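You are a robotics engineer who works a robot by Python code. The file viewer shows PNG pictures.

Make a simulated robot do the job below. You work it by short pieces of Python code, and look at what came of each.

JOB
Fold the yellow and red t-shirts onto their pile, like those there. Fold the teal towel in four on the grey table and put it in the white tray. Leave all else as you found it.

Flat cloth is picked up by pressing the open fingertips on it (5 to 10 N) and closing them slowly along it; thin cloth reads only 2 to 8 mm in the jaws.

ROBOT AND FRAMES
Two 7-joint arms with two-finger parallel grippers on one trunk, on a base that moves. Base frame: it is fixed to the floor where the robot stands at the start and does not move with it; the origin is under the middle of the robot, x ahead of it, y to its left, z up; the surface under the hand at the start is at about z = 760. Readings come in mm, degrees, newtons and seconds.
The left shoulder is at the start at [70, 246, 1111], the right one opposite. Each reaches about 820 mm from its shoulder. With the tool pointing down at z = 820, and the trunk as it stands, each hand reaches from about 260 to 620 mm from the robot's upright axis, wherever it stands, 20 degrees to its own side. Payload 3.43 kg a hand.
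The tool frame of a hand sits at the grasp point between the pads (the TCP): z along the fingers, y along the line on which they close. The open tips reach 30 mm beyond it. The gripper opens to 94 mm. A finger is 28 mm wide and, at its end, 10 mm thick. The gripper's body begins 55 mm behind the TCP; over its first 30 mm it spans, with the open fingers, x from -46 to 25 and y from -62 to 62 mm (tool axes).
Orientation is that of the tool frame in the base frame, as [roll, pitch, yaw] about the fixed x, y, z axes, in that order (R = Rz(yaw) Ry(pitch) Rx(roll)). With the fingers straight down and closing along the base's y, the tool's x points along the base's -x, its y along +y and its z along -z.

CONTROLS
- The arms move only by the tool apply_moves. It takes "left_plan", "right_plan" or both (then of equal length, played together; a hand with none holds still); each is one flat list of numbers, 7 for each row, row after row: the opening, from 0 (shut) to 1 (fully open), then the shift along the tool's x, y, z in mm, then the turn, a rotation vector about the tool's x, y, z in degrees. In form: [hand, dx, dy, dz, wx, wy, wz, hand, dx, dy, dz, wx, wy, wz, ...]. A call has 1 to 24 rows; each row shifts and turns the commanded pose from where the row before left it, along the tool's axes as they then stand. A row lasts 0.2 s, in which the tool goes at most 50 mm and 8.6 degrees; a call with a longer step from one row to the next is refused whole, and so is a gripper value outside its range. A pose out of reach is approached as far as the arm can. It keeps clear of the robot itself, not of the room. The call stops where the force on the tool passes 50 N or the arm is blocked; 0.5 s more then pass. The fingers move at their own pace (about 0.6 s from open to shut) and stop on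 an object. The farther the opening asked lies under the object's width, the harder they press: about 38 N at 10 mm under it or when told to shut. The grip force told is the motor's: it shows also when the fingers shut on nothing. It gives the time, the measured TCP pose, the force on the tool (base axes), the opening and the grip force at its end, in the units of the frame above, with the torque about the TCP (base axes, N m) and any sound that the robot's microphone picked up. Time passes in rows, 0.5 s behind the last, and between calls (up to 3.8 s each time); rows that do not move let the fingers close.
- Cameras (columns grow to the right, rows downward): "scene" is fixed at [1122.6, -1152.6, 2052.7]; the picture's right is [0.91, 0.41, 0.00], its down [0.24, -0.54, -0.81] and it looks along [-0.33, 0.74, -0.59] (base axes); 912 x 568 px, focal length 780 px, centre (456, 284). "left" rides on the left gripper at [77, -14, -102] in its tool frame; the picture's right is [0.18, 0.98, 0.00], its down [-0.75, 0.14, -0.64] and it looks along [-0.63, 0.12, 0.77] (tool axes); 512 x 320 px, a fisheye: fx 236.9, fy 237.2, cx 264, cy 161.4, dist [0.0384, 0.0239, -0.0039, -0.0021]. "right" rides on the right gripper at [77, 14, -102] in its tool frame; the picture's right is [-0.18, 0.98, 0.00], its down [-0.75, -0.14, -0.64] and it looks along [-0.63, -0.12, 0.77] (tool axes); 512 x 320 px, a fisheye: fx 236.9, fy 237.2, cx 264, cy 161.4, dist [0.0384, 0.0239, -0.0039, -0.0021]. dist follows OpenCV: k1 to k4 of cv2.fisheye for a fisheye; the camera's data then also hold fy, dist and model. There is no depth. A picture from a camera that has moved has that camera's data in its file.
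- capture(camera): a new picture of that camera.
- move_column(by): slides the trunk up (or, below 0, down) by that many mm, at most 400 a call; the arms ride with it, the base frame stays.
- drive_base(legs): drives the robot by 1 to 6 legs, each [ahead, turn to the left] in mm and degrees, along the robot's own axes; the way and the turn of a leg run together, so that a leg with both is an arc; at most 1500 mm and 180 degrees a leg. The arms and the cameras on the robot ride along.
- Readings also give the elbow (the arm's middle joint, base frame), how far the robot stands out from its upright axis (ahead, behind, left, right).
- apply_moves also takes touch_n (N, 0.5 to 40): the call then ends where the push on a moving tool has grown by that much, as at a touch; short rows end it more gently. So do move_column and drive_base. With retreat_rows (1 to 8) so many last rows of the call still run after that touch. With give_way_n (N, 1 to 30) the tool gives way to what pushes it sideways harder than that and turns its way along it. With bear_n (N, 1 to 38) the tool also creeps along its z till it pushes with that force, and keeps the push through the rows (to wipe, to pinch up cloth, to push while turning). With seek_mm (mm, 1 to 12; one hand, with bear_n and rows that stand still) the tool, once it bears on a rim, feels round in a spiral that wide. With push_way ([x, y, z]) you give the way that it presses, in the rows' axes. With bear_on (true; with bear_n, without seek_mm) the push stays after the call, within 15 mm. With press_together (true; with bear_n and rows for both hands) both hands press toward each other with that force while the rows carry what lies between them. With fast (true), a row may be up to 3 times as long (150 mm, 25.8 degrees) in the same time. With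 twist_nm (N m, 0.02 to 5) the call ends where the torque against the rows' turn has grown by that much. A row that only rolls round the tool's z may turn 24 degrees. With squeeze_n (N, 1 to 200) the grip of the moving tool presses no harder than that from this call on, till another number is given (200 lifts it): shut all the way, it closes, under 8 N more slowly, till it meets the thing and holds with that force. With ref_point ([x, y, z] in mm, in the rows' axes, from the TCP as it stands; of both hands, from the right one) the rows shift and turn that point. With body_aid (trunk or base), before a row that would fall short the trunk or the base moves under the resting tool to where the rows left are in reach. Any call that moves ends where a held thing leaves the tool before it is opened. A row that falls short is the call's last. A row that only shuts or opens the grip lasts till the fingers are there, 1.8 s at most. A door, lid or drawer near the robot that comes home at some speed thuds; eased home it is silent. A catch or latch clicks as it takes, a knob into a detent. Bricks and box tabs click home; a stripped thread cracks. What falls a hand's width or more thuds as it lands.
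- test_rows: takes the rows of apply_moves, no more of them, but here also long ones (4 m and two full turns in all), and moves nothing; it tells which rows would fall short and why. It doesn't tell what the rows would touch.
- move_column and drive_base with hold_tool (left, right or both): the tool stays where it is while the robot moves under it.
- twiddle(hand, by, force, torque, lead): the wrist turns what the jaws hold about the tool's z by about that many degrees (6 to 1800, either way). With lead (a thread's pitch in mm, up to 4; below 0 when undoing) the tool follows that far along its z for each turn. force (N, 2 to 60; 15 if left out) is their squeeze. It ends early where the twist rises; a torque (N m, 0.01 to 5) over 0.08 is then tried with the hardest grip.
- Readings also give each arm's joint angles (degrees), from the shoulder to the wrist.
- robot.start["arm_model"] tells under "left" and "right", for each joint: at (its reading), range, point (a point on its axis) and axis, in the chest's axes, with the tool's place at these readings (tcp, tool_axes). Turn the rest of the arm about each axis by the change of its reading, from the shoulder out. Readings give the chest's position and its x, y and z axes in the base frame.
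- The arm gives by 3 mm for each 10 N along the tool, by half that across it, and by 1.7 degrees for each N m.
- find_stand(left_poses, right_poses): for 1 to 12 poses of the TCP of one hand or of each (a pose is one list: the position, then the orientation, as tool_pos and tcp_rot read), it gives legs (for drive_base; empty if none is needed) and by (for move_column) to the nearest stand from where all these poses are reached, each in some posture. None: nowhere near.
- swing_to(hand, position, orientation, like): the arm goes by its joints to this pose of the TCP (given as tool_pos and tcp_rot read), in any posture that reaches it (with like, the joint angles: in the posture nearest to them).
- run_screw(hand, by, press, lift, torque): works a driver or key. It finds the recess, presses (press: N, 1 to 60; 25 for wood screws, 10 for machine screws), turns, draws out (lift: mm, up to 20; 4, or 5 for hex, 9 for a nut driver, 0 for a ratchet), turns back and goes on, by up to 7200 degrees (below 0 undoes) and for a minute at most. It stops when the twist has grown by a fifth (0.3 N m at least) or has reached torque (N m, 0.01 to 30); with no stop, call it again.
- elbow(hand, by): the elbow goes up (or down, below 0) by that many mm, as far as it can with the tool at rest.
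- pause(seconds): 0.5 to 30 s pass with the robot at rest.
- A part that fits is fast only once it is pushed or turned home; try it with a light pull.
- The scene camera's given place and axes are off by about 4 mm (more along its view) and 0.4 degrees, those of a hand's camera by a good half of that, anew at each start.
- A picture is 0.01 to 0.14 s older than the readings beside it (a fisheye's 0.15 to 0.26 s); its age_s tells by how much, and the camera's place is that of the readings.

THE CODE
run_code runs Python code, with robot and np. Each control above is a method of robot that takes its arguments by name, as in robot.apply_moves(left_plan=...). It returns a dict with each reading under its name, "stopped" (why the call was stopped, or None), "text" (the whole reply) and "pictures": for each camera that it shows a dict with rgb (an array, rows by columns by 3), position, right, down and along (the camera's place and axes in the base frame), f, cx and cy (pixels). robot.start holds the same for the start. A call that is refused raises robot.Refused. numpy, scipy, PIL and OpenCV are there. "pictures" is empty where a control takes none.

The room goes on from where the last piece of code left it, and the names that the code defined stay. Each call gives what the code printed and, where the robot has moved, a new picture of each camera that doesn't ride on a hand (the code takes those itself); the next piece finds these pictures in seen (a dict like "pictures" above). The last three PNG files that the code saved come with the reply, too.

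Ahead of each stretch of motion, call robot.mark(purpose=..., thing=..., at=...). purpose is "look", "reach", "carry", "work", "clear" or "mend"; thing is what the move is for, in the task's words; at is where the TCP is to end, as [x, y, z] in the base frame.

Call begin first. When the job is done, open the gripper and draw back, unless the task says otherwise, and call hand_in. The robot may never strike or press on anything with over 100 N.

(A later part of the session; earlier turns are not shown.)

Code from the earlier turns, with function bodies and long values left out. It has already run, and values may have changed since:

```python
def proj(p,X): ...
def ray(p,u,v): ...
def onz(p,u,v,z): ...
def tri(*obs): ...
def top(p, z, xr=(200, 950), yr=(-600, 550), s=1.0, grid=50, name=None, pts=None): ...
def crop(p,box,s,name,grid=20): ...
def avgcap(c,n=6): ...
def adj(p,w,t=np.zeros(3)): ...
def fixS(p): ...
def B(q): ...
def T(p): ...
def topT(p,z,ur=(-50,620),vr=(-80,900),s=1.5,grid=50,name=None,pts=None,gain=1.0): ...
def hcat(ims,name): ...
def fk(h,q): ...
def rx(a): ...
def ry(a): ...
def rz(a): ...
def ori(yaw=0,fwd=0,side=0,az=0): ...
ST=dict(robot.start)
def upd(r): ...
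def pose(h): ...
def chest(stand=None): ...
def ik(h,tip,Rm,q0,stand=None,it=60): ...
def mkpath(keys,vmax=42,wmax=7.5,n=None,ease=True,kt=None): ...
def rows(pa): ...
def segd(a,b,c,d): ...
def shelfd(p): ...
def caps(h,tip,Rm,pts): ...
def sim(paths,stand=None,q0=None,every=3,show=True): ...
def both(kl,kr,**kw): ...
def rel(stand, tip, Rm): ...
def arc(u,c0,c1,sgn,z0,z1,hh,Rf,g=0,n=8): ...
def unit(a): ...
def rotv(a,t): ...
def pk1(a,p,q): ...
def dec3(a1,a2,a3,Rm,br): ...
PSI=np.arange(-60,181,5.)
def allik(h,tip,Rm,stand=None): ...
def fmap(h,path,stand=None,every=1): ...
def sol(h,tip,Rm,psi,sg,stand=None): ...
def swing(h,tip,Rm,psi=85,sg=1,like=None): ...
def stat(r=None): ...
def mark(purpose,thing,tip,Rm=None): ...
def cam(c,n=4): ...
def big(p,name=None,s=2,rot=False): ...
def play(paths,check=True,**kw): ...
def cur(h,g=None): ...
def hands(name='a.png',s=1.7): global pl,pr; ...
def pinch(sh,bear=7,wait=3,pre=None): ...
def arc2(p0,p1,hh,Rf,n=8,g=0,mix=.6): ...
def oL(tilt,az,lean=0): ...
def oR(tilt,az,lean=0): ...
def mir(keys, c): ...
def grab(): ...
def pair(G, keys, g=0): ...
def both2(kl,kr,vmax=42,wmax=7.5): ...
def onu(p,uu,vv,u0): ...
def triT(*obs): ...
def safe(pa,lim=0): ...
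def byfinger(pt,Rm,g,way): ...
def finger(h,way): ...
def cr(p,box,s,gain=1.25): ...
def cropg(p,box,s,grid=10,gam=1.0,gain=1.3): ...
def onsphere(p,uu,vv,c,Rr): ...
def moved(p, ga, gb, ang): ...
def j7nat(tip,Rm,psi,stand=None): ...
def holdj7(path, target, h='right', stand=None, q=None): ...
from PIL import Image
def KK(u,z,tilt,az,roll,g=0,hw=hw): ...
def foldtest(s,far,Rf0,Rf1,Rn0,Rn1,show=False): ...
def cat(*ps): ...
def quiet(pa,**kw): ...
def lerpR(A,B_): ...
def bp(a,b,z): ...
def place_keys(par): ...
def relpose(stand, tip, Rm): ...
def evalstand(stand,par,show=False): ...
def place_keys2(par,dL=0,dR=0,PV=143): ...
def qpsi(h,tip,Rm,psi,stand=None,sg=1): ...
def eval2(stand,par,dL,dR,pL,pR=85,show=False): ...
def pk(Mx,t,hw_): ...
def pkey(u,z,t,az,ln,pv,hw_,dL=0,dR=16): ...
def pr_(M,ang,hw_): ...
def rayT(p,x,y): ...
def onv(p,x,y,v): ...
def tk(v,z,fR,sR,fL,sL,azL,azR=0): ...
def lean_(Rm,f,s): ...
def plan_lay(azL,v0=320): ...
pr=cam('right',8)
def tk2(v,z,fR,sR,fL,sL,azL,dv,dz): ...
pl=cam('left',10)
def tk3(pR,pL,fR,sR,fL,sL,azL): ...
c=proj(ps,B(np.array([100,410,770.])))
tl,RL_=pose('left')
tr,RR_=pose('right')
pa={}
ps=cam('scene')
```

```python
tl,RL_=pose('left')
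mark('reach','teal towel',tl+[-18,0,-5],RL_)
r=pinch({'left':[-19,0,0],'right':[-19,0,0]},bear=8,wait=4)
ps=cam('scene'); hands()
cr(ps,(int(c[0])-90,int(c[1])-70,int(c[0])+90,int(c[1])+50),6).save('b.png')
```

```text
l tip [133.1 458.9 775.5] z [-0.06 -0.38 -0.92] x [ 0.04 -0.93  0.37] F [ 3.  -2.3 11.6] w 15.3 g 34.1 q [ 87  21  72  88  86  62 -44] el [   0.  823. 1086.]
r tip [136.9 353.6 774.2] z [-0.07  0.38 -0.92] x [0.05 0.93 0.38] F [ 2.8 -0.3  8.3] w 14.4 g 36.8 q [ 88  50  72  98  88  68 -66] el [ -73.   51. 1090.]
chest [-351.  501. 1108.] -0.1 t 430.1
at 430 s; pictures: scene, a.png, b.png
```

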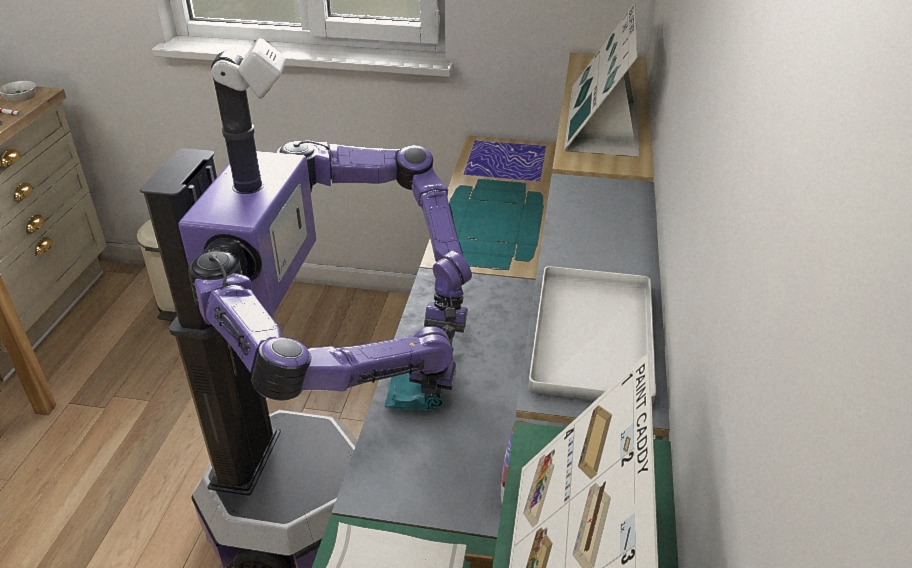

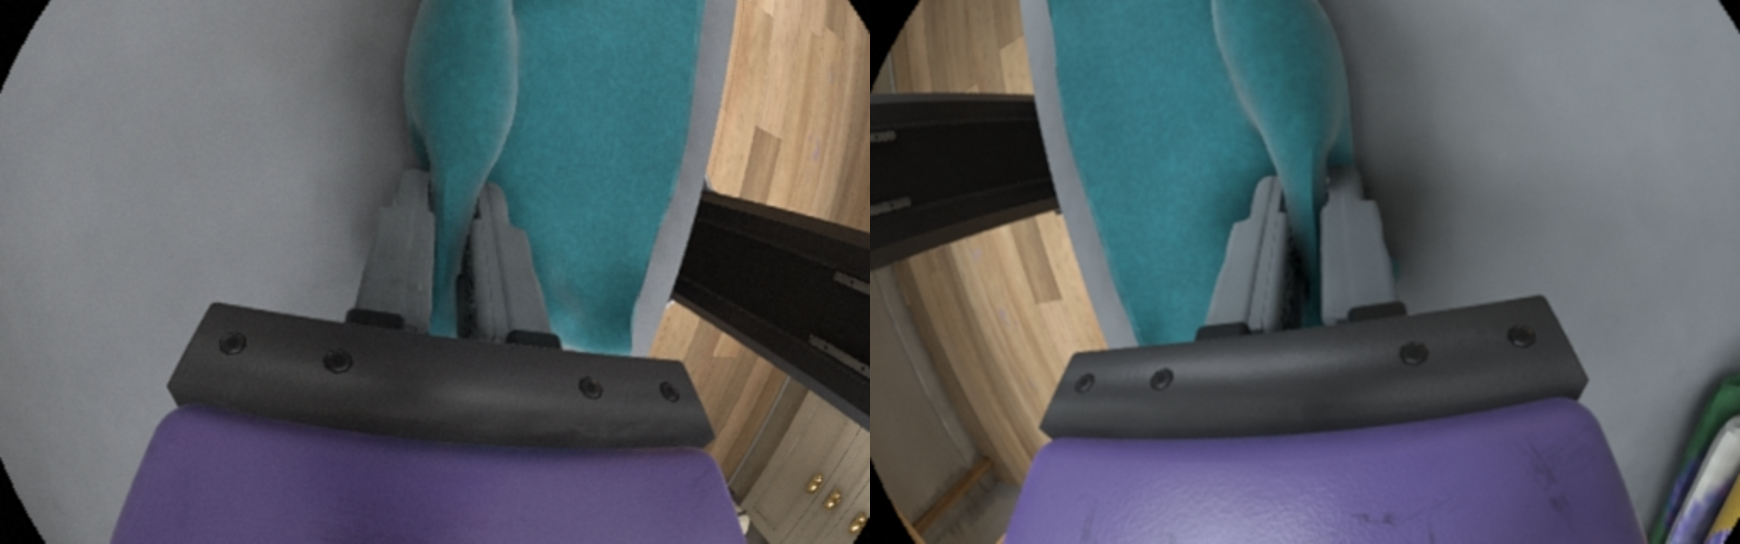

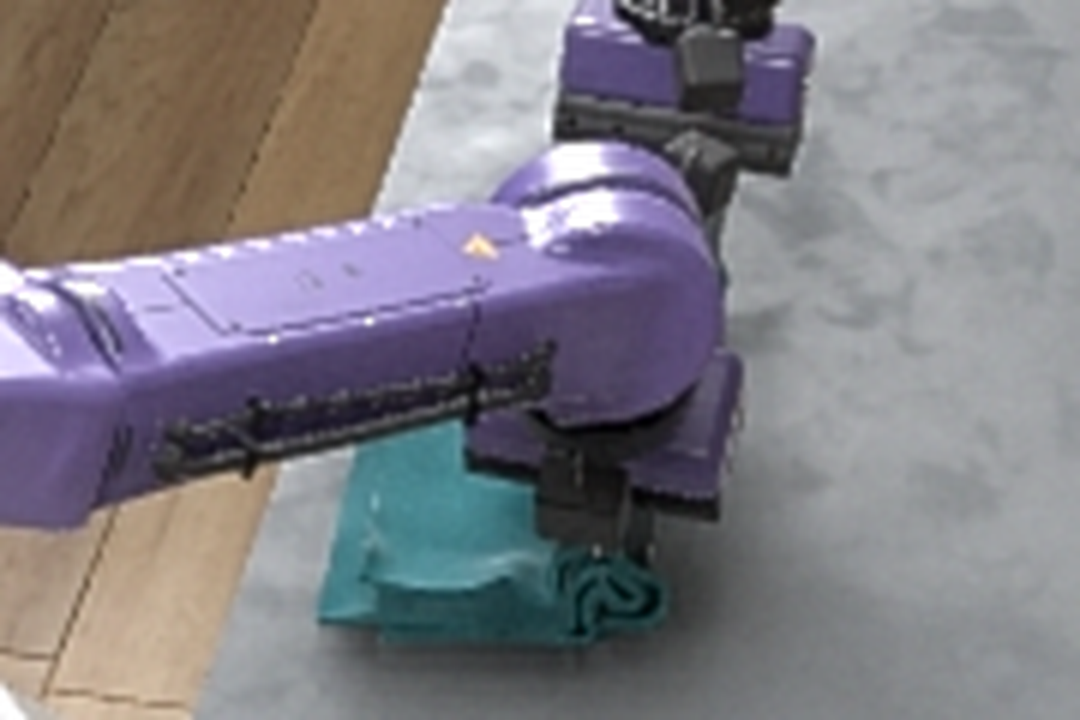

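```python
print(robot.start['arm_model']['left'] if False else [j['range'] for j in robot.start['arm_model']['left']['joints']] if 'joints' in robot.start['arm_model']['left'] else robot.start['arm_model']['left'])
print(r['text'])
a=topT(ps,1125,(300,640),(-20,460),2.0,grid=20); b=topT(ps,1103,(300,640),(-20,460),2.0,grid=20)
hcat([a,b],'b.png')
```

```text
{'at': [160.3, 0.55, -21.48, 47.31, 124.68, 150.97, 99.79], 'range': [[-66.0, 170.0], [-23.0, 147.0], [-147.0, 147.0], [2.0, 144.0], [-164.0, 164.0], [-164.0, 164.0], [-172.0, 172.0]], 'point': [[69.8, 177.0, 0.1], [69.8, 246.2, 0.1], [99.1, 247.1, 81.9], [193.4, 259.9, 263.3], [276.4, 282.2, 333.6], [474.7, 344.9, 425.7], [474.7, 344.9, 370.7]], 'axis': [[0.0, -1.0, 0.0], [-0.9415, 0.0, 0.337], [-0.337, -0.0096, -0.9415], [-0.3478, 0.9305, 0.115], [-0.8716, -0.2757, -0.4053], [-0.8533, 0.1488, 0.4998], [-0.0003, 0.0013, 1.0]], 'slides': [False, False, False, False, False, False, False], 'tcp': [474.7, 344.7, 235.7], 'tool_axes': [[-1.0, 0.001, -0.0003], [0.001, 1.0, -0.0013], [0.0003, -0.0013, -1.0]]}
time: 430.1
left_tool_pos: [522.7, 113.0, 803.2]
left_tcp_rot: [175.3, -22.0, -73.0]
left_ft_force: [3.5, -1.5, 11.6]
left_ft_torque: [-0.24, 0.07, -0.06]
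left_width: 15.3
left_gripper_force: 34.1
left_joint angles: [87.4, 21.0, 72.3, 87.9, 86.3, 62.0, -44.3]
left_elbow: [305.0, 422.0, 1086.0]
right_tool_pos: [558.2, -10.0, 801.9]
right_tcp_rot: [-174.7, -22.1, 101.3]
right_ft_force: [2.8, 0.4, 8.3]
right_ft_torque: [0.13, 0.0, 0.0]
right_width: 14.4
right_gripper_force: 36.8
right_joint angles: [87.7, 49.9, 71.9, 98.5, 87.6, 67.8, -66.3]
right_elbow: [425.0, -345.0, 1090.0]
left joints allow a turn about the tool's z of: [120.0, -220.0]
right joints allow a turn about the tool's z of: [240.0, -100.0]
trunk travel left (down, up): [-689.0, 151.0]
robot x, y, heading: [44.8, 26.0, 14.2]
stands out: [560.0, 270.0, 400.0, 520.0]
chest position: [44.4, 22.4, 1107.7]
chest axes: [[0.9695, 0.245, 0.0013], [-0.245, 0.9695, 0.0001], [-0.0013, -0.0005, 1.0]]
at 430 s; pictures: b.png
```

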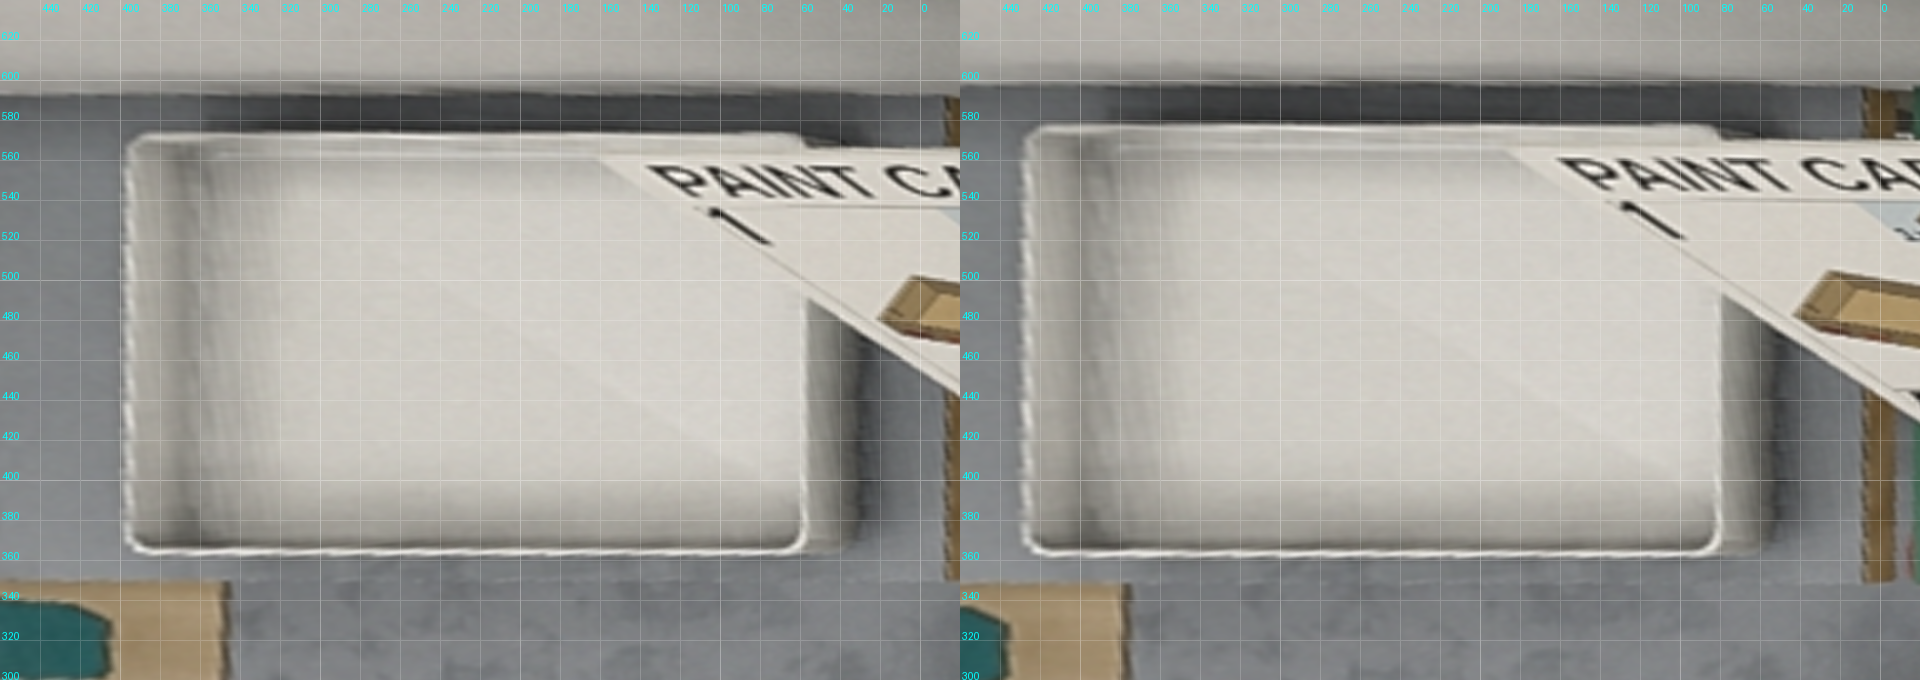

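```python
def signd(p):  # distance to a box round the right sign and to the wall
    d=np.array([max(375-p[0],0),max(p[1]-0,0),max(1100-p[2],p[2]-1410,0)]); return min(np.linalg.norm(d),597-p[0])
def evalpose(h,tip,Rm,stand,psis=(40,60,80,100)):
    o=allik(h,tip,Rm,stand)
    if o is None: return ' unreachable'
    res,El,W,Sh=o; s=f' d{np.linalg.norm(W-Sh):.0f}'
    for psi in psis:
        i=int(np.argmin(abs(PSI-psi))); q=res[1][0][i]
        _,_,pts=ik(h,tip,Rm,q,stand); C=caps(h,np.asarray(tip,float),Rm,pts)
        sg=min(min(signd(a+(b-a)*t) for t in np.linspace(0,1,8))-r_ for a,b,r_ in C)
        sd=min(min(shelfd(a+(b-a)*t) for t in np.linspace(0,1,8))-r_ for a,b,r_ in C[:4])
        s+=f'\n     psi{psi} q{q.round().astype(int)} m{res[1][1][i]:.0f} sign{sg:.0f} shelf{sd:.0f}'
    return s
for stand in [(-145,468,-18,1250),(-170,440,-15,1250),(-145,468,-18,1200)]:
  for lean in (5,15):
    print(stand,lean)
    for tag,u,z in(('hi',400,1270),('lay',499,1118)):
        print('  L',tag,evalpose('left',np.array([u,224+53,z]),oL(22,1,lean),stand,(60,90)))
        print('  R',tag,evalpose('right',np.array([u,224-53,z]),oR(22,1,lean),stand,(60,90)))
```

```text
(-145, 468, -18, 1250) 5
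  L hi  d548
     psi60 q[128  15  70  69 105  88 -49] m38 sign138 shelf217
     psi90 q[110  17  99  69  71 106 -49] m40 sign138 shelf208
  R hi  d593
     psi60 q[ 125   18   60   49  110  112 -118] m41 sign37 shelf217
     psi90 q[ 111   22   92   49   76  124 -117] m40 sign37 shelf217
  L lay  d584
     psi60 q[111  10  63  54 108  75 -58] m33 sign39 shelf65
     psi90 q[ 96  13  92  54  74  89 -58] m36 sign39 shelf65
  R lay  unreachable
(-145, 468, -18, 1250) 15
  L hi  d522
     psi60 q[130  18  71  78  97  81 -40] m40 sign155 shelf215
     psi90 q[109  19 101  78  62 103 -44] m42 sign155 shelf204
  R hi  d559
     psi60 q[ 131   27   58   65  118   92 -109] m39 sign38 shelf215
     psi90 q[ 112   31   92   65   84  107 -105] m54 sign38 shelf215
  L lay  d555
     psi60 q[113  14  63  66  99  64 -46] m37 sign56 shelf63
     psi90 q[ 96  18  92  66  65  83 -48] m41 sign56 shelf63
  R lay  d615
     psi60 q[ 105    9   60   33  117   87 -119] m32 sign18 shelf63
     psi90 q[  96   11   91   33   84   96 -118] m34 sign18 shelf63
(-170, 440, -15, 1250) 5
  L hi  d562
     psi60 q[127  13  69  63 107  90 -56] m36 sign138 shelf217
     psi90 q[110  15  98  63  72 107 -56] m38 sign138 shelf217
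  R hi  d598
     psi60 q[ 124   17   61   46  110  112 -116] m40 sign37 shelf217
     psi90 q[ 111   20   92   46   76  124 -115] m40 sign37 shelf217
  L lay  d604
     psi60 q[108   5  63  42 110  80 -68] m28 sign39 shelf65
     psi90 q[ 96   8  92  42  76  91 -68] m31 sign39 shelf65
  R lay  unreachable
(-170, 440, -15, 1250) 15
  L hi  d535
     psi60 q[129  17  70  74  99  81 -47] m40 sign155 shelf215
     psi90 q[109  18 100  74  64 102 -50] m41 sign155 shelf215
  R hi  d564
     psi60 q[ 130   25   59   63  117   92 -106] m40 sign38 shelf215
     psi90 q[ 112   30   92   63   83  106 -103] m53 sign38 shelf215
  L lay  d573
     psi60 q[111  11  63  59 102  66 -55] m34 sign56 shelf63
     psi90 q[ 96  15  92  59  68  82 -56] m38 sign56 shelf63
  R lay  d622
     psi60 q[ 103    6   61   26  116   90 -120] m29 sign18 shelf63
     psi90 q[  96    7   91   26   83   96 -119] m30 sign18 shelf63
(-145, 468, -18, 1200) 5
  L hi  d570
     psi60 q[131  12  72  60 104  97 -55] m35 sign138 shelf217
     psi90 q[114  13 101  60  69 113 -56] m36 sign138 shelf188
  R hi  d614
     psi60 q[ 125   12   62   35  103  126 -127] m35 sign37 shelf217
     psi90 q[ 116   14   92   35   69  136 -128] m28 sign37 shelf217
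  L lay  d592
     psi60 q[114   8  64  49 108  82 -62] m31 sign39 shelf65
     psi90 q[101  11  93  49  73  95 -62] m34 sign39 shelf65
  R lay  unreachable
(-145, 468, -18, 1200) 15
  L hi  d544
     psi60 q[133  15  73  71  97  89 -47] m37 sign155 shelf215
     psi90 q[114  16 102  71  62 109 -50] m39 sign155 shelf183
  R hi  d580
     psi60 q[ 132   22   60   55  115  102 -114] m38 sign38 shelf215
     psi90 q[ 116   26   92   55   82  115 -111] m49 sign38 shelf215
  L lay  d563
     psi60 q[117  13  64  63 100  71 -50] m36 sign56 shelf63
     psi90 q[100  17  94  63  66  88 -52] m40 sign56 shelf63
  R lay  d623
     psi60 q[ 107    5   61   24  114   97 -124] m28 sign18 shelf63
     psi90 q[ 100    7   91   24   82  103 -123] m30 sign18 shelf63
at 430 s; pictures: none, as the robot has not moved
```

```python
cr(ps,(490,340,690,500),5,gain=1.0).save('b.png')
```

```text
at 430 s; pictures: b.png
```

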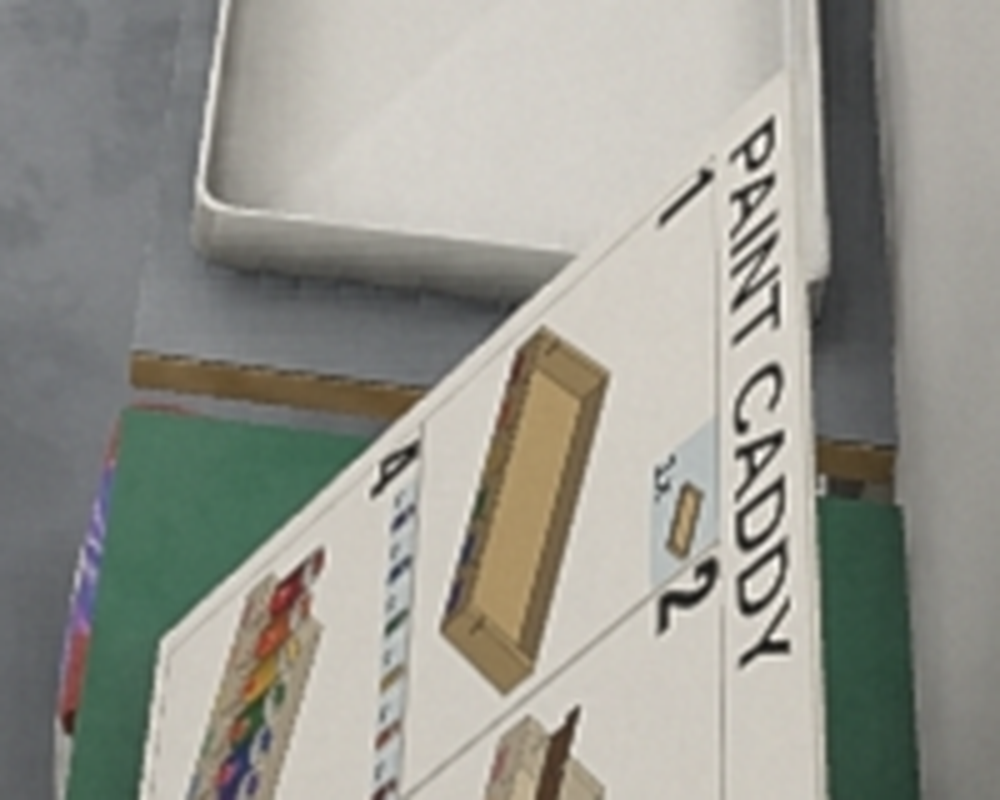

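```python
a,b=rayT(ps,490+162/5,340+638/5); t=(1102-a[2])/(b[2]-a[2]); p0=a+t*(b-a); print(p0, onv(ps,490+783/5,340+70/5,p0[1]))
vs=p0[1]
def signd(p):
    d=np.array([max(375-p[0],0),max(p[1]-vs,0),max(1100-p[2],p[2]-1420,0)]); return min(np.linalg.norm(d),597-p[0])
for stand in [(-105,410,-10,1250),(-125,410,-10,1250),(-110,430,-14,1250)]:
  for lean in (10,):
    print(stand,lean)
    for tag,u,z in(('hi',380,1270),('lay',520,1118)):
        print('  L',tag,evalpose('left',np.array([u,228+53,z]),oL(22,1,lean),stand,(60,90)))
        print('  R',tag,evalpose('right',np.array([u,228-53,z]),oR(22,1,lean),stand,(60,90)))
```

```text
[ 370.30298102 -109.29183349 1102.        ] [ 519.61889652 -109.29183349 1359.65330528]
(-105, 410, -10, 1250) 10
  L hi  d489
     psi60 q[133  20  75  89 102  82 -40] m37 sign166 shelf216
     psi90 q[109  21 104  89  68 105 -42] m43 sign166 shelf202
  R hi  d480
     psi60 q[146  40  50  91 119  88 -92] m24 sign139 shelf216
     psi90 q[117  48  91  91  86 108 -87] m53 sign139 shelf216
  L lay  d556
     psi60 q[113  12  64  66 105  68 -55] m35 sign26 shelf64
     psi90 q[ 96  16  93  66  71  86 -55] m39 sign26 shelf64
  R lay  d570
     psi60 q[ 114   24   57   60  116   80 -101] m47 sign26 shelf64
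     psi90 q[ 97  29  91  60  82  94 -98] m52 sign26 shelf64
(-125, 410, -10, 1250) 10
  L hi  d503
     psi60 q[132  19  74  84 103  82 -43] m38 sign166 shelf216
     psi90 q[109  20 103  84  68 105 -45] m43 sign166 shelf209
  R hi  d498
     psi60 q[143  38  52  86 118  89 -93] m27 sign139 shelf216
     psi90 q[115  45  91  86  85 108 -89] m55 sign139 shelf216
  L lay  d573
     psi60 q[112   9  64  59 107  70 -60] m32 sign26 shelf64
     psi90 q[ 96  13  92  59  72  86 -60] m36 sign26 shelf64
  R lay  d590
     psi60 q[ 111   20   58   51  116   83 -105] m43 sign26 shelf64
     psi90 q[  96   23   90   51   82   96 -103] m46 sign26 shelf64
(-110, 430, -14, 1250) 10
  L hi  d488
     psi60 q[133  22  74  89 101  82 -38] m37 sign166 shelf216
     psi90 q[109  23 103  89  67 106 -40] m44 sign166 shelf198
  R hi  d503
     psi60 q[141  36  54  84 119  91 -97] m29 sign139 shelf216
     psi90 q[114  42  92  84  85 109 -92] m55 sign139 shelf216
  L lay  d553
     psi60 q[114  15  63  67 105  68 -52] m38 sign26 shelf64
     psi90 q[ 96  19  92  67  70  86 -53] m42 sign26 shelf64
  R lay  d595
     psi60 q[ 109   16   60   48  116   85 -109] m39 sign26 shelf64
     psi90 q[  96   20   91   48   82   97 -107] m43 sign26 shelf64
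at 430 s; pictures: none, as the robot has not moved
```

```python
tl,RL_=pose('left'); tr,RR_=pose('right')
mark('carry','teal towel',tl+[0,0,75],oL(22,1,-2))
kl=[(tl,RL_,0),(np.array([134,459.5,850]),oL(22,1,-2),0)]
kr=[(tr,RR_,0),(np.array([136,353,850]),oR(22,1,-2),0)]
pa=both2(kl,kr,vmax=22)
print(len(pa['left']),quiet(pa)[0])
r=play(pa)
ps=cam('scene'); hands()
cr(ps,(int(c[0])-90,int(c[1])-70,int(c[0])+90,int(c[1])+50),6).save('b.png')
```

```text
6 {'err': 0, 'shelf': 136, 'arms': 19, 'table': 61}
l tip [134.5 461.  844.8] z [-0.04 -0.37 -0.93] x [ 0.03 -0.93  0.37] F [ 0.9 -0.4 -1.4] w 15.3 g 33.7 q [ 95  24  75  94  87  67 -43] el [  -2.  837. 1125.]
r tip [135.  353.5 846.1] z [-0.03  0.37 -0.93] x [0.03 0.93 0.37] F [-0.8  0.1  0.1] w 13.8 g 34.9 q [ 96  54  73 106  87  74 -64] el [ -88.   37. 1120.]
chest [-349.  501. 1108.] -0.1 t 431.7
at 432 s; pictures: scene, a.png, b.png
```

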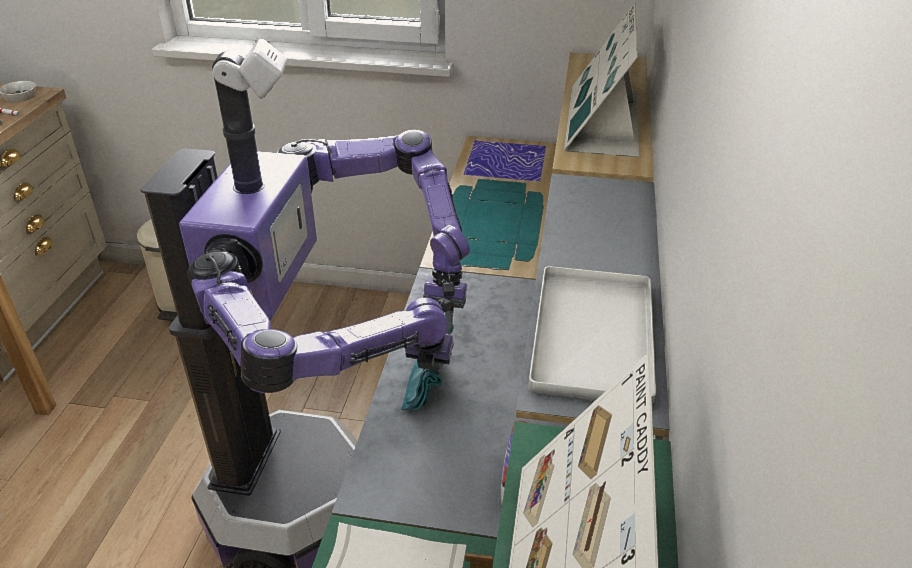

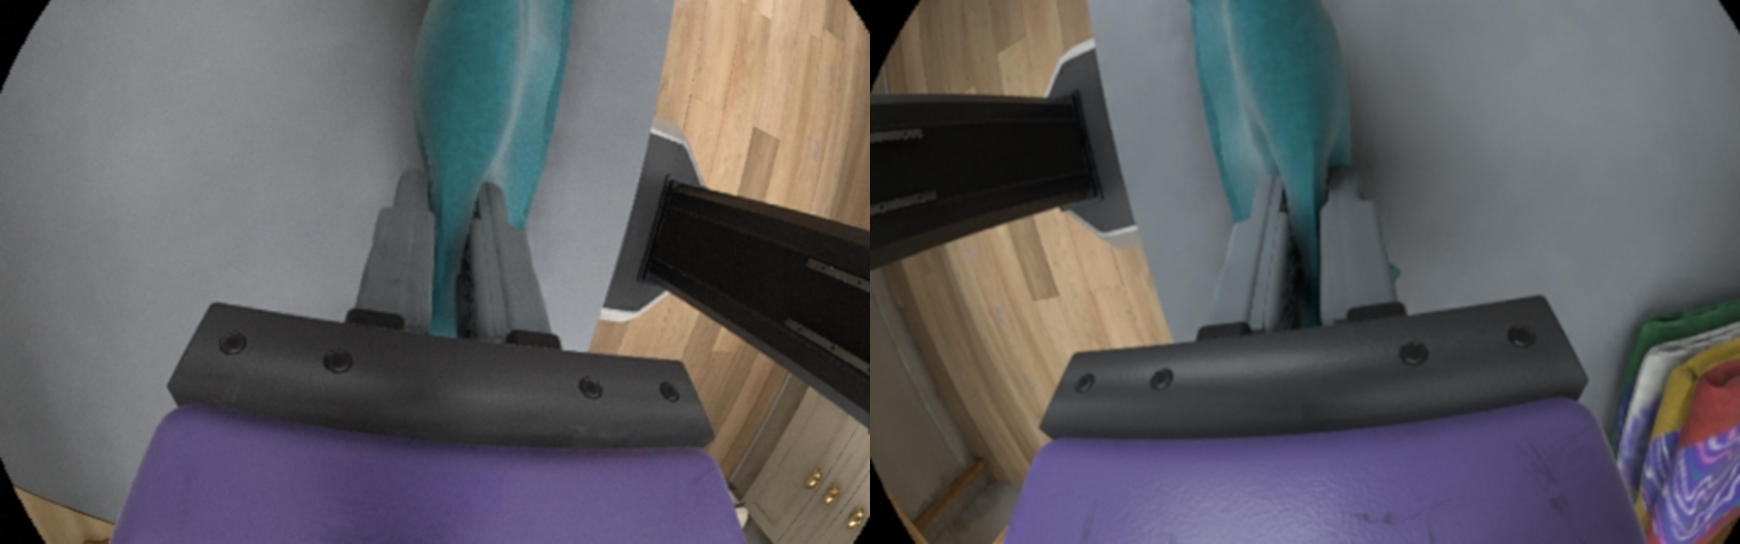

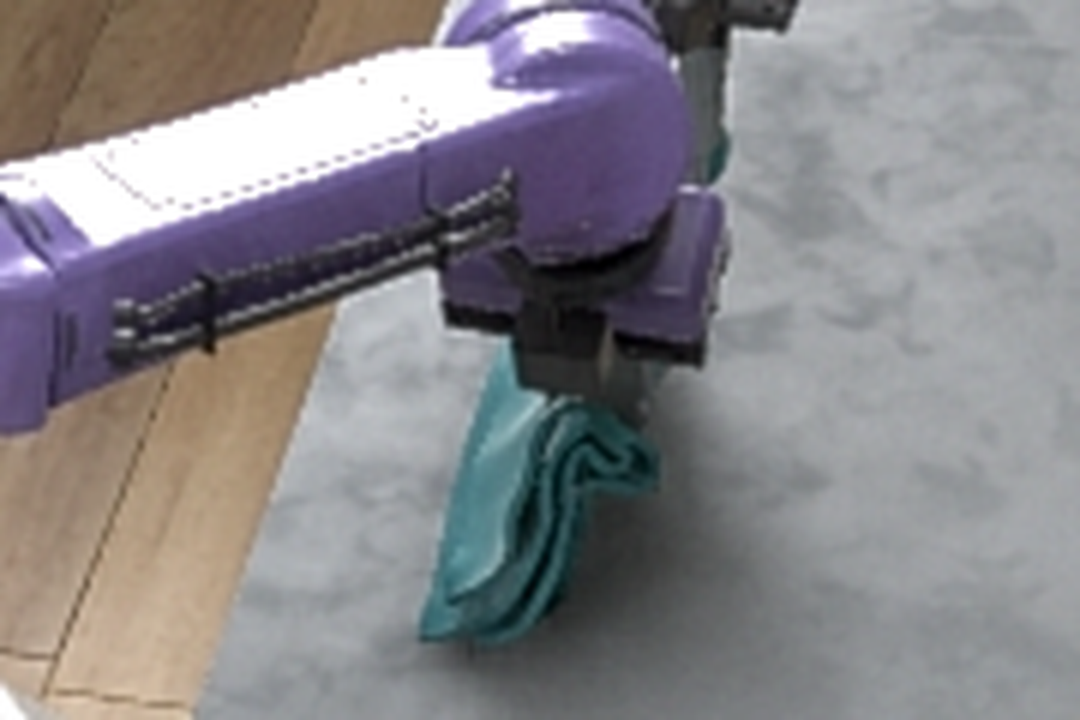

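```python
def drive_end(st,legs):
    u,v,h=st
    for a,t in legs:
        if abs(t)<1e-6: ch=a
        else: ch=a*np.sin(np.radians(t)/2)/(np.radians(t)/2)
        u+=ch*np.cos(np.radians(h+t/2)); v+=ch*np.sin(np.radians(h+t/2)); h+=t
    return round(u),round(v),h
for legs in ([[125,-36],[130,26]],[[120,-34],[135,22]],[[125,-32],[125,20]],[[245,-22]]): print(legs,drive_end((-349,501,-.1),legs))
STAND=(-115,418,-12,1250)
TL=np.array([400,228+53.5,1268.]); TR=np.array([400,228-53.5,1268.])
aL,RLa=relpose(STAND,TL,oL(22,1,5)); aR,RRa=relpose(STAND,TR,oR(22,1,5))
aL=aL-[0,0,142]; aR=aR-[0,0,142]; print(aL,aR)
tl,RL_=pose('left'); tr,RR_=pose('right')
kl=[(tl,RL_,0),(aL,RLa,0)]; kr=[(tr,RR_,0),(aR,RRa,0)]
pa=both2(kl,kr,vmax=38)
print(len(pa['left'])); q=sim(pa)
print(robot.test_rows(left_plan=rows(pa['left']),right_plan=rows(pa['right']))['text'])
```

```text
[[125, -36], [130, 26]] (-114, 412, -10.100000000000001)
[[120, -34], [135, 22]] (-113, 414, -12.100000000000001)
[[125, -32], [125, 20]] (-115, 420, -12.100000000000001)
[[245, -22]] (-110, 454, -22.1)
[ 182.69991384  473.1725732  1126.        ] [ 204.75145841  368.46951984 1126.        ]
10
 0 l e0 q[ 95  24  75  93  87  67 -43] el[  -3  836 1125] sh136 | r e0 q[ 96  54  73 106  87  74 -64] el[ -88   36 1120] sh137 | arms 19
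 3 l e0 q[103  25  78  94  89  74 -41] el[ -10  842 1166] sh135 | r e0 q[104  52  77 102  90  84 -71] el[ -83   44 1150] sh119 | arms 18
 6 l e0 q[114  24  82  89  92  85 -42] el[ -25  836 1219] sh127 | r e0 q[114  45  80  89  93  98 -84] el[ -72   71 1195] sh100 | arms 19
 9 l e0 q[122  20  84  79  93  93 -46] el[ -38  819 1255] sh156 | r e0 q[121  37  80  75  93 110 -96] el[ -63  104 1231] sh131 | arms 19
{'err': 0, 'shelf': 100, 'arms': 18, 'table': 133}
every row is in reach
at 432 s; pictures: scene
```

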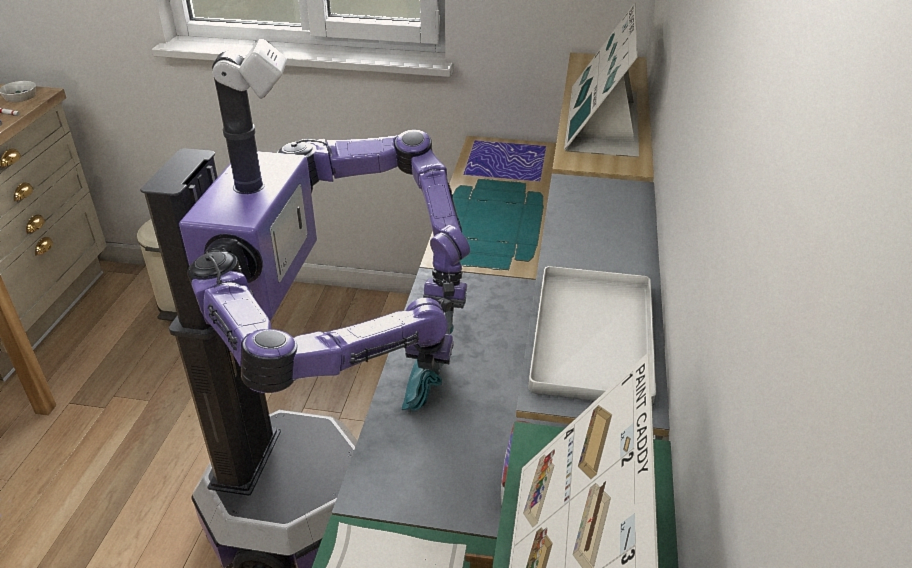

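```python
STAND=(-101,473,-13,1250)
for tag,u,z in(('hi',400,1268),('lay',522,1118)):
    print('  L',tag,evalpose('left',np.array([u,228+53,z]),oL(22,1,10),STAND,(60,90)))
    print('  R',tag,evalpose('right',np.array([u,228-53,z]),oR(22,1,10),STAND,(60,90)))
aL,RLa=relpose(STAND,TL,oL(22,1,5)); aR,RRa=relpose(STAND,TR,oR(22,1,5))
aL=aL-[0,0,142]; aR=aR-[0,0,142]; print(aL,aR)
kl=[(tl,RL_,0),(aL,RLa,0)]; kr=[(tr,RR_,0),(aR,RRa,0)]
pa=both2(kl,kr,vmax=38)
print(len(pa['left'])); q=sim(pa)
print(robot.test_rows(left_plan=rows(pa['left']),right_plan=rows(pa['right']))['text'])
```

```text
L hi  d525
     psi60 q[129  12  76  77 100  84 -40] m35 sign146 shelf214
     psi90 q[109  12 103  77  65 105 -42] m35 sign146 shelf197
  R hi  d517
     psi60 q[ 142   38   49   80  119   94 -104] m28 sign137 shelf214
     psi90 q[ 116   45   89   80   85  111 -100] m53 sign137 shelf214
  L lay  d575
     psi60 q[111   5  65  58 104  70 -52] m28 sign24 shelf64
     psi90 q[ 96   8  93  58  69  86 -53] m31 sign24 shelf64
  R lay  d591
     psi60 q[ 111   22   57   50  116   86 -113] m45 sign24 shelf64
     psi90 q[  97   26   90   50   82   99 -110] m49 sign24 shelf64
[ 181.72309531  425.72554807 1126.        ] [ 205.59860157  321.42329402 1126.        ]
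10
 0 l e0 q[ 95  24  75  93  87  67 -43] el[  -3  836 1125] sh136 | r e0 q[ 96  54  73 106  87  74 -64] el[ -88   36 1120] sh137 | arms 19
 3 l e0 q[103  23  78  93  89  74 -39] el[  -6  830 1166] sh136 | r e0 q[104  54  76 102  90  85 -74] el[ -90   38 1150] sh119 | arms 18
 6 l e0 q[114  18  83  85  91  84 -39] el[ -18  808 1220] sh129 | r e0 q[115  48  79  89  92 101 -89] el[ -84   56 1193] sh99 | arms 18
 9 l e0 q[122  12  84  73  92  93 -43] el[ -31  778 1257] sh157 | r e0 q[ 122   41   78   74   92  113 -104] el[ -76   85 1228] sh130 | arms 19
{'err': 0, 'shelf': 99, 'arms': 18, 'table': 133}
every row is in reach
at 432 s; pictures: scene
```

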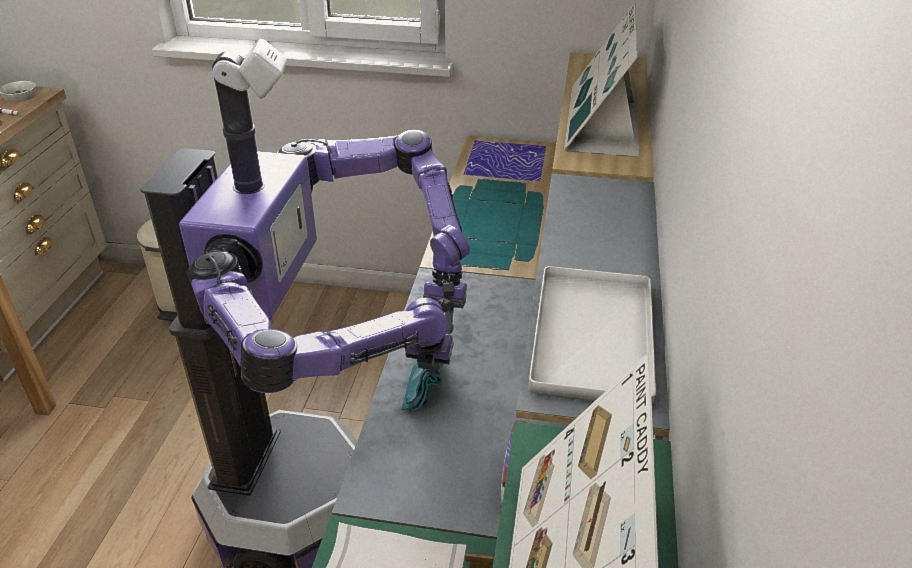

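```python
mark('carry','teal towel',np.array([500,281.5,1118.]),oL(22,1,8))
r=play(pa)
if r and not r['stopped']:
    r=upd(robot.move_column(by=142)); stat(r)
ps=cam('scene'); hands()
c=proj(ps,B(np.array([195,330,1220.])));print(c)
cr(ps,(int(c[0])-90,int(c[1])-70,int(c[0])+90,int(c[1])+50),6).save('b.png')
```

```text
l tip [ 181.1  425.3 1125.6] z [ 0.17 -0.34 -0.93] x [ 0.19 -0.91  0.37] F [ 1.1 -0.6 -1.5] w 14.7 g 32.1 q [122  12  85  73  92  93 -43] el [ -31.  778. 1256.]
r tip [ 205.3  321.1 1126.2] z [ 0.01  0.38 -0.92] x [-0.22  0.9   0.37] F [ 0.2 -0.6 -0.4] w 13.5 g 34.0 q [ 123   41   78   75   93  113 -103] el [ -78.   84. 1230.]
chest [-349.  500. 1108.] -0.1 t 434.2
l tip [ 181.7  425.2 1266.9] z [ 0.16 -0.34 -0.93] x [ 0.19 -0.91  0.37] F [ 1.2 -0.5 -1.2] w 14.7 g 32.5 q [122  12  84  73  92  92 -42] el [ -31.  778. 1400.]
r tip [ 206.   321.  1267.1] z [ 0.    0.38 -0.92] x [-0.22  0.9   0.37] F [-0.8 -0.5 -0.4] w 13.5 g 33.2 q [ 121   42   79   75   91  113 -103] el [ -76.   83. 1369.]
chest [-349.  500. 1251.] -0.1 t 436.9
[457.8852142  236.62274591]
at 437 s; pictures: scene, a.png, b.png
```

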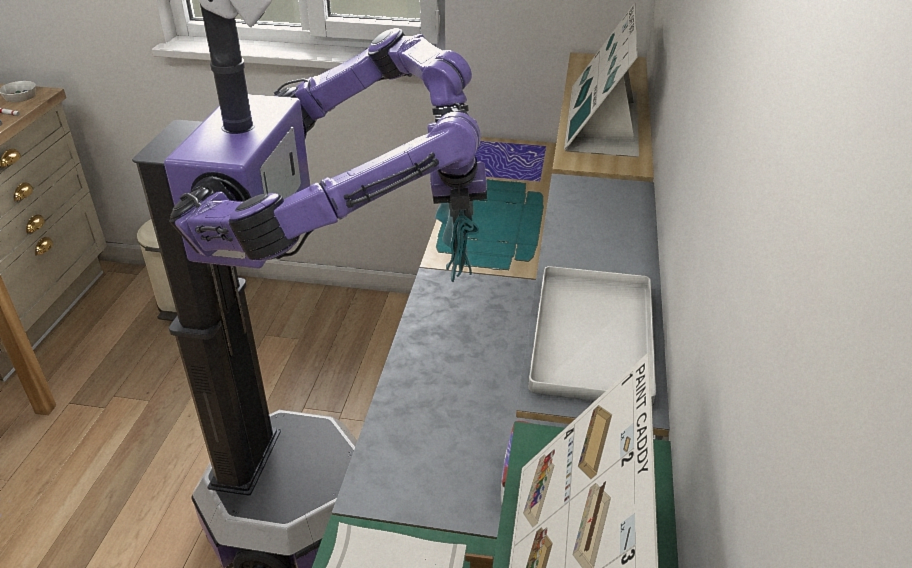

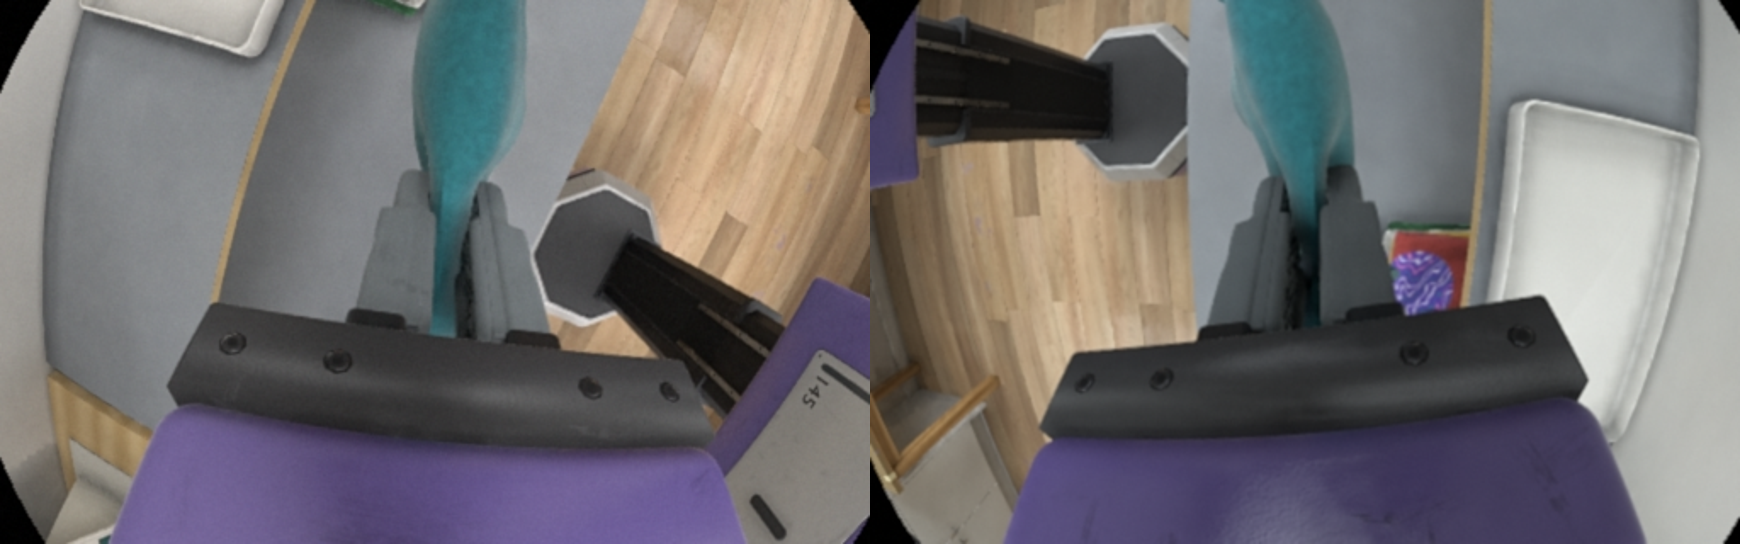

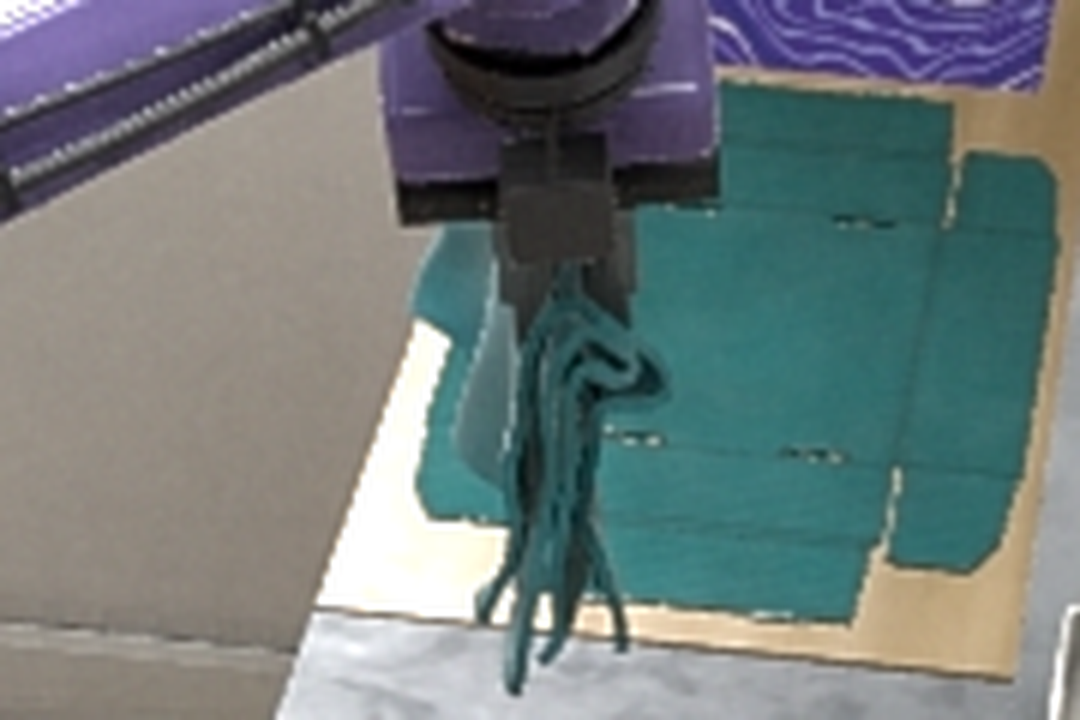

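```python
x0,y0=int(c[0])-90,int(c[1])-70
for nm,(x,y) in dict(top=(482,622),l3=(513,692),l2=(545,662),bot=(622,650),fold=(668,385),arch=(570,290)).items():
    print(nm,[onv(ps,x0+x/6,y0+y/6,v).round() for v in (262,272)])
print(pose('left')[0],pose('right')[0])
a=topT(pr,1127,(300,640),(-20,460),2.0,grid=20); b=topT(pl,1127,(300,640),(-20,460),2.0,grid=20)
hcat([a,b],'b.png')
```

```text
top [array([ 187.,  262., 1189.]), array([ 185.,  272., 1182.])]
l3 [array([ 196.,  262., 1163.]), array([ 195.,  272., 1155.])]
l2 [array([ 207.,  262., 1176.]), array([ 205.,  272., 1169.])]
bot [array([ 231.,  262., 1184.]), array([ 229.,  272., 1176.])]
fold [array([ 243.,  262., 1284.]), array([ 242.,  272., 1277.])]
arch [array([ 213.,  262., 1314.]), array([ 212.,  272., 1307.])]
[ 181.66747249  425.19120703 1266.94074103] [ 205.98656515  321.00624703 1267.08391578]
at 437 s; pictures: b.png
```

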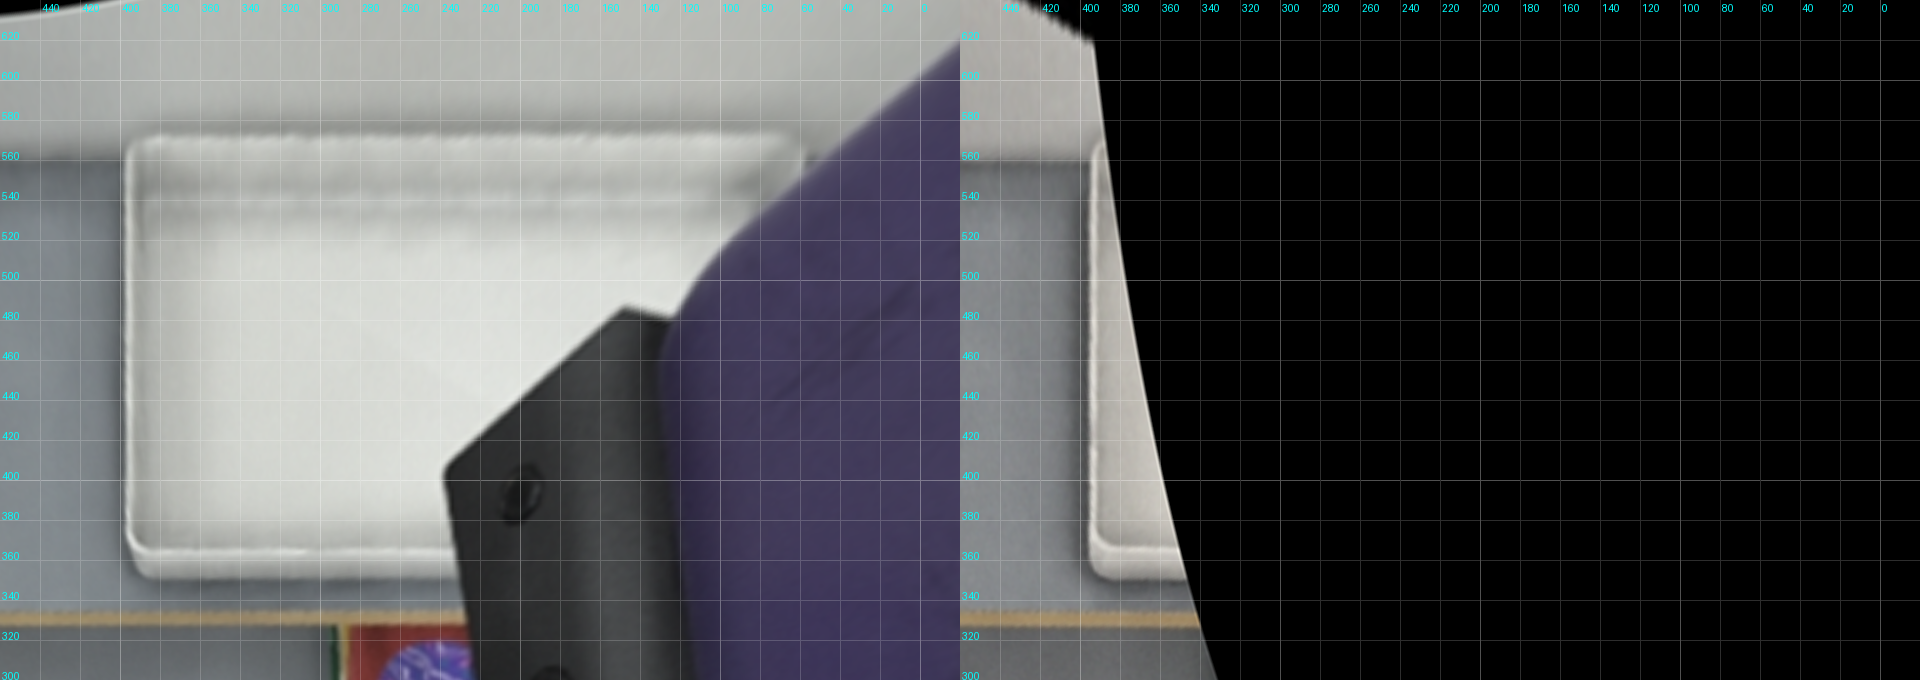

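```python
r=upd(robot.drive_base(legs=[[172,-14]])); stat(r); print(r['stopped'])
if not r['stopped']:
    r=upd(robot.drive_base(legs=[[88,0]],hold_tool='both')); stat(r); print(r['stopped'])
ps=cam('scene'); hands()
c=proj(ps,B(np.array([400,200,1180.])));print(c)
cr(ps,(int(c[0])-110,int(c[1])-80,int(c[0])+110,int(c[1])+70),5,gain=1.05).save('b.png')
```

```text
l tip [ 318.5  278.6 1267.1] z [ 0.09 -0.37 -0.92] x [-0.03 -0.93  0.37] F [ 1.1 -0.3 -1. ] w 14.7 g 32.0 q [122  12  84  74  92  92 -42] el [ 197.  673. 1400.]
r tip [ 315.9  171.6 1267.6] z [ 0.09  0.37 -0.92] x [-0.    0.93  0.37] F [-0.5 -0.7 -0.4] w 13.5 g 33.5 q [ 122   42   79   75   91  113 -104] el [ -15.    9. 1369.]
chest [-178.  479. 1251.] -14.1 t 439.3
None
l tip [ 317.2  278.7 1267.2] z [ 0.08 -0.38 -0.92] x [-0.03 -0.93  0.37] F [ 1.2 -0.1 -0.9] w 14.7 g 32.4 q [125  20  88  94  92  90 -27] el [ 275.  691. 1412.]
r tip [ 314.3  172.3 1267.6] z [ 0.09  0.37 -0.92] x [-0.    0.93  0.37] F [-0.8 -0.2 -0.2] w 13.5 g 33.1 q [126  56  82  99  93 111 -91] el [  11.  -50. 1357.]
chest [ -94.  458. 1251.] -14.1 t 442.7
None
[559.00094408 306.14840498]
at 443 s; pictures: scene, a.png, b.png
```

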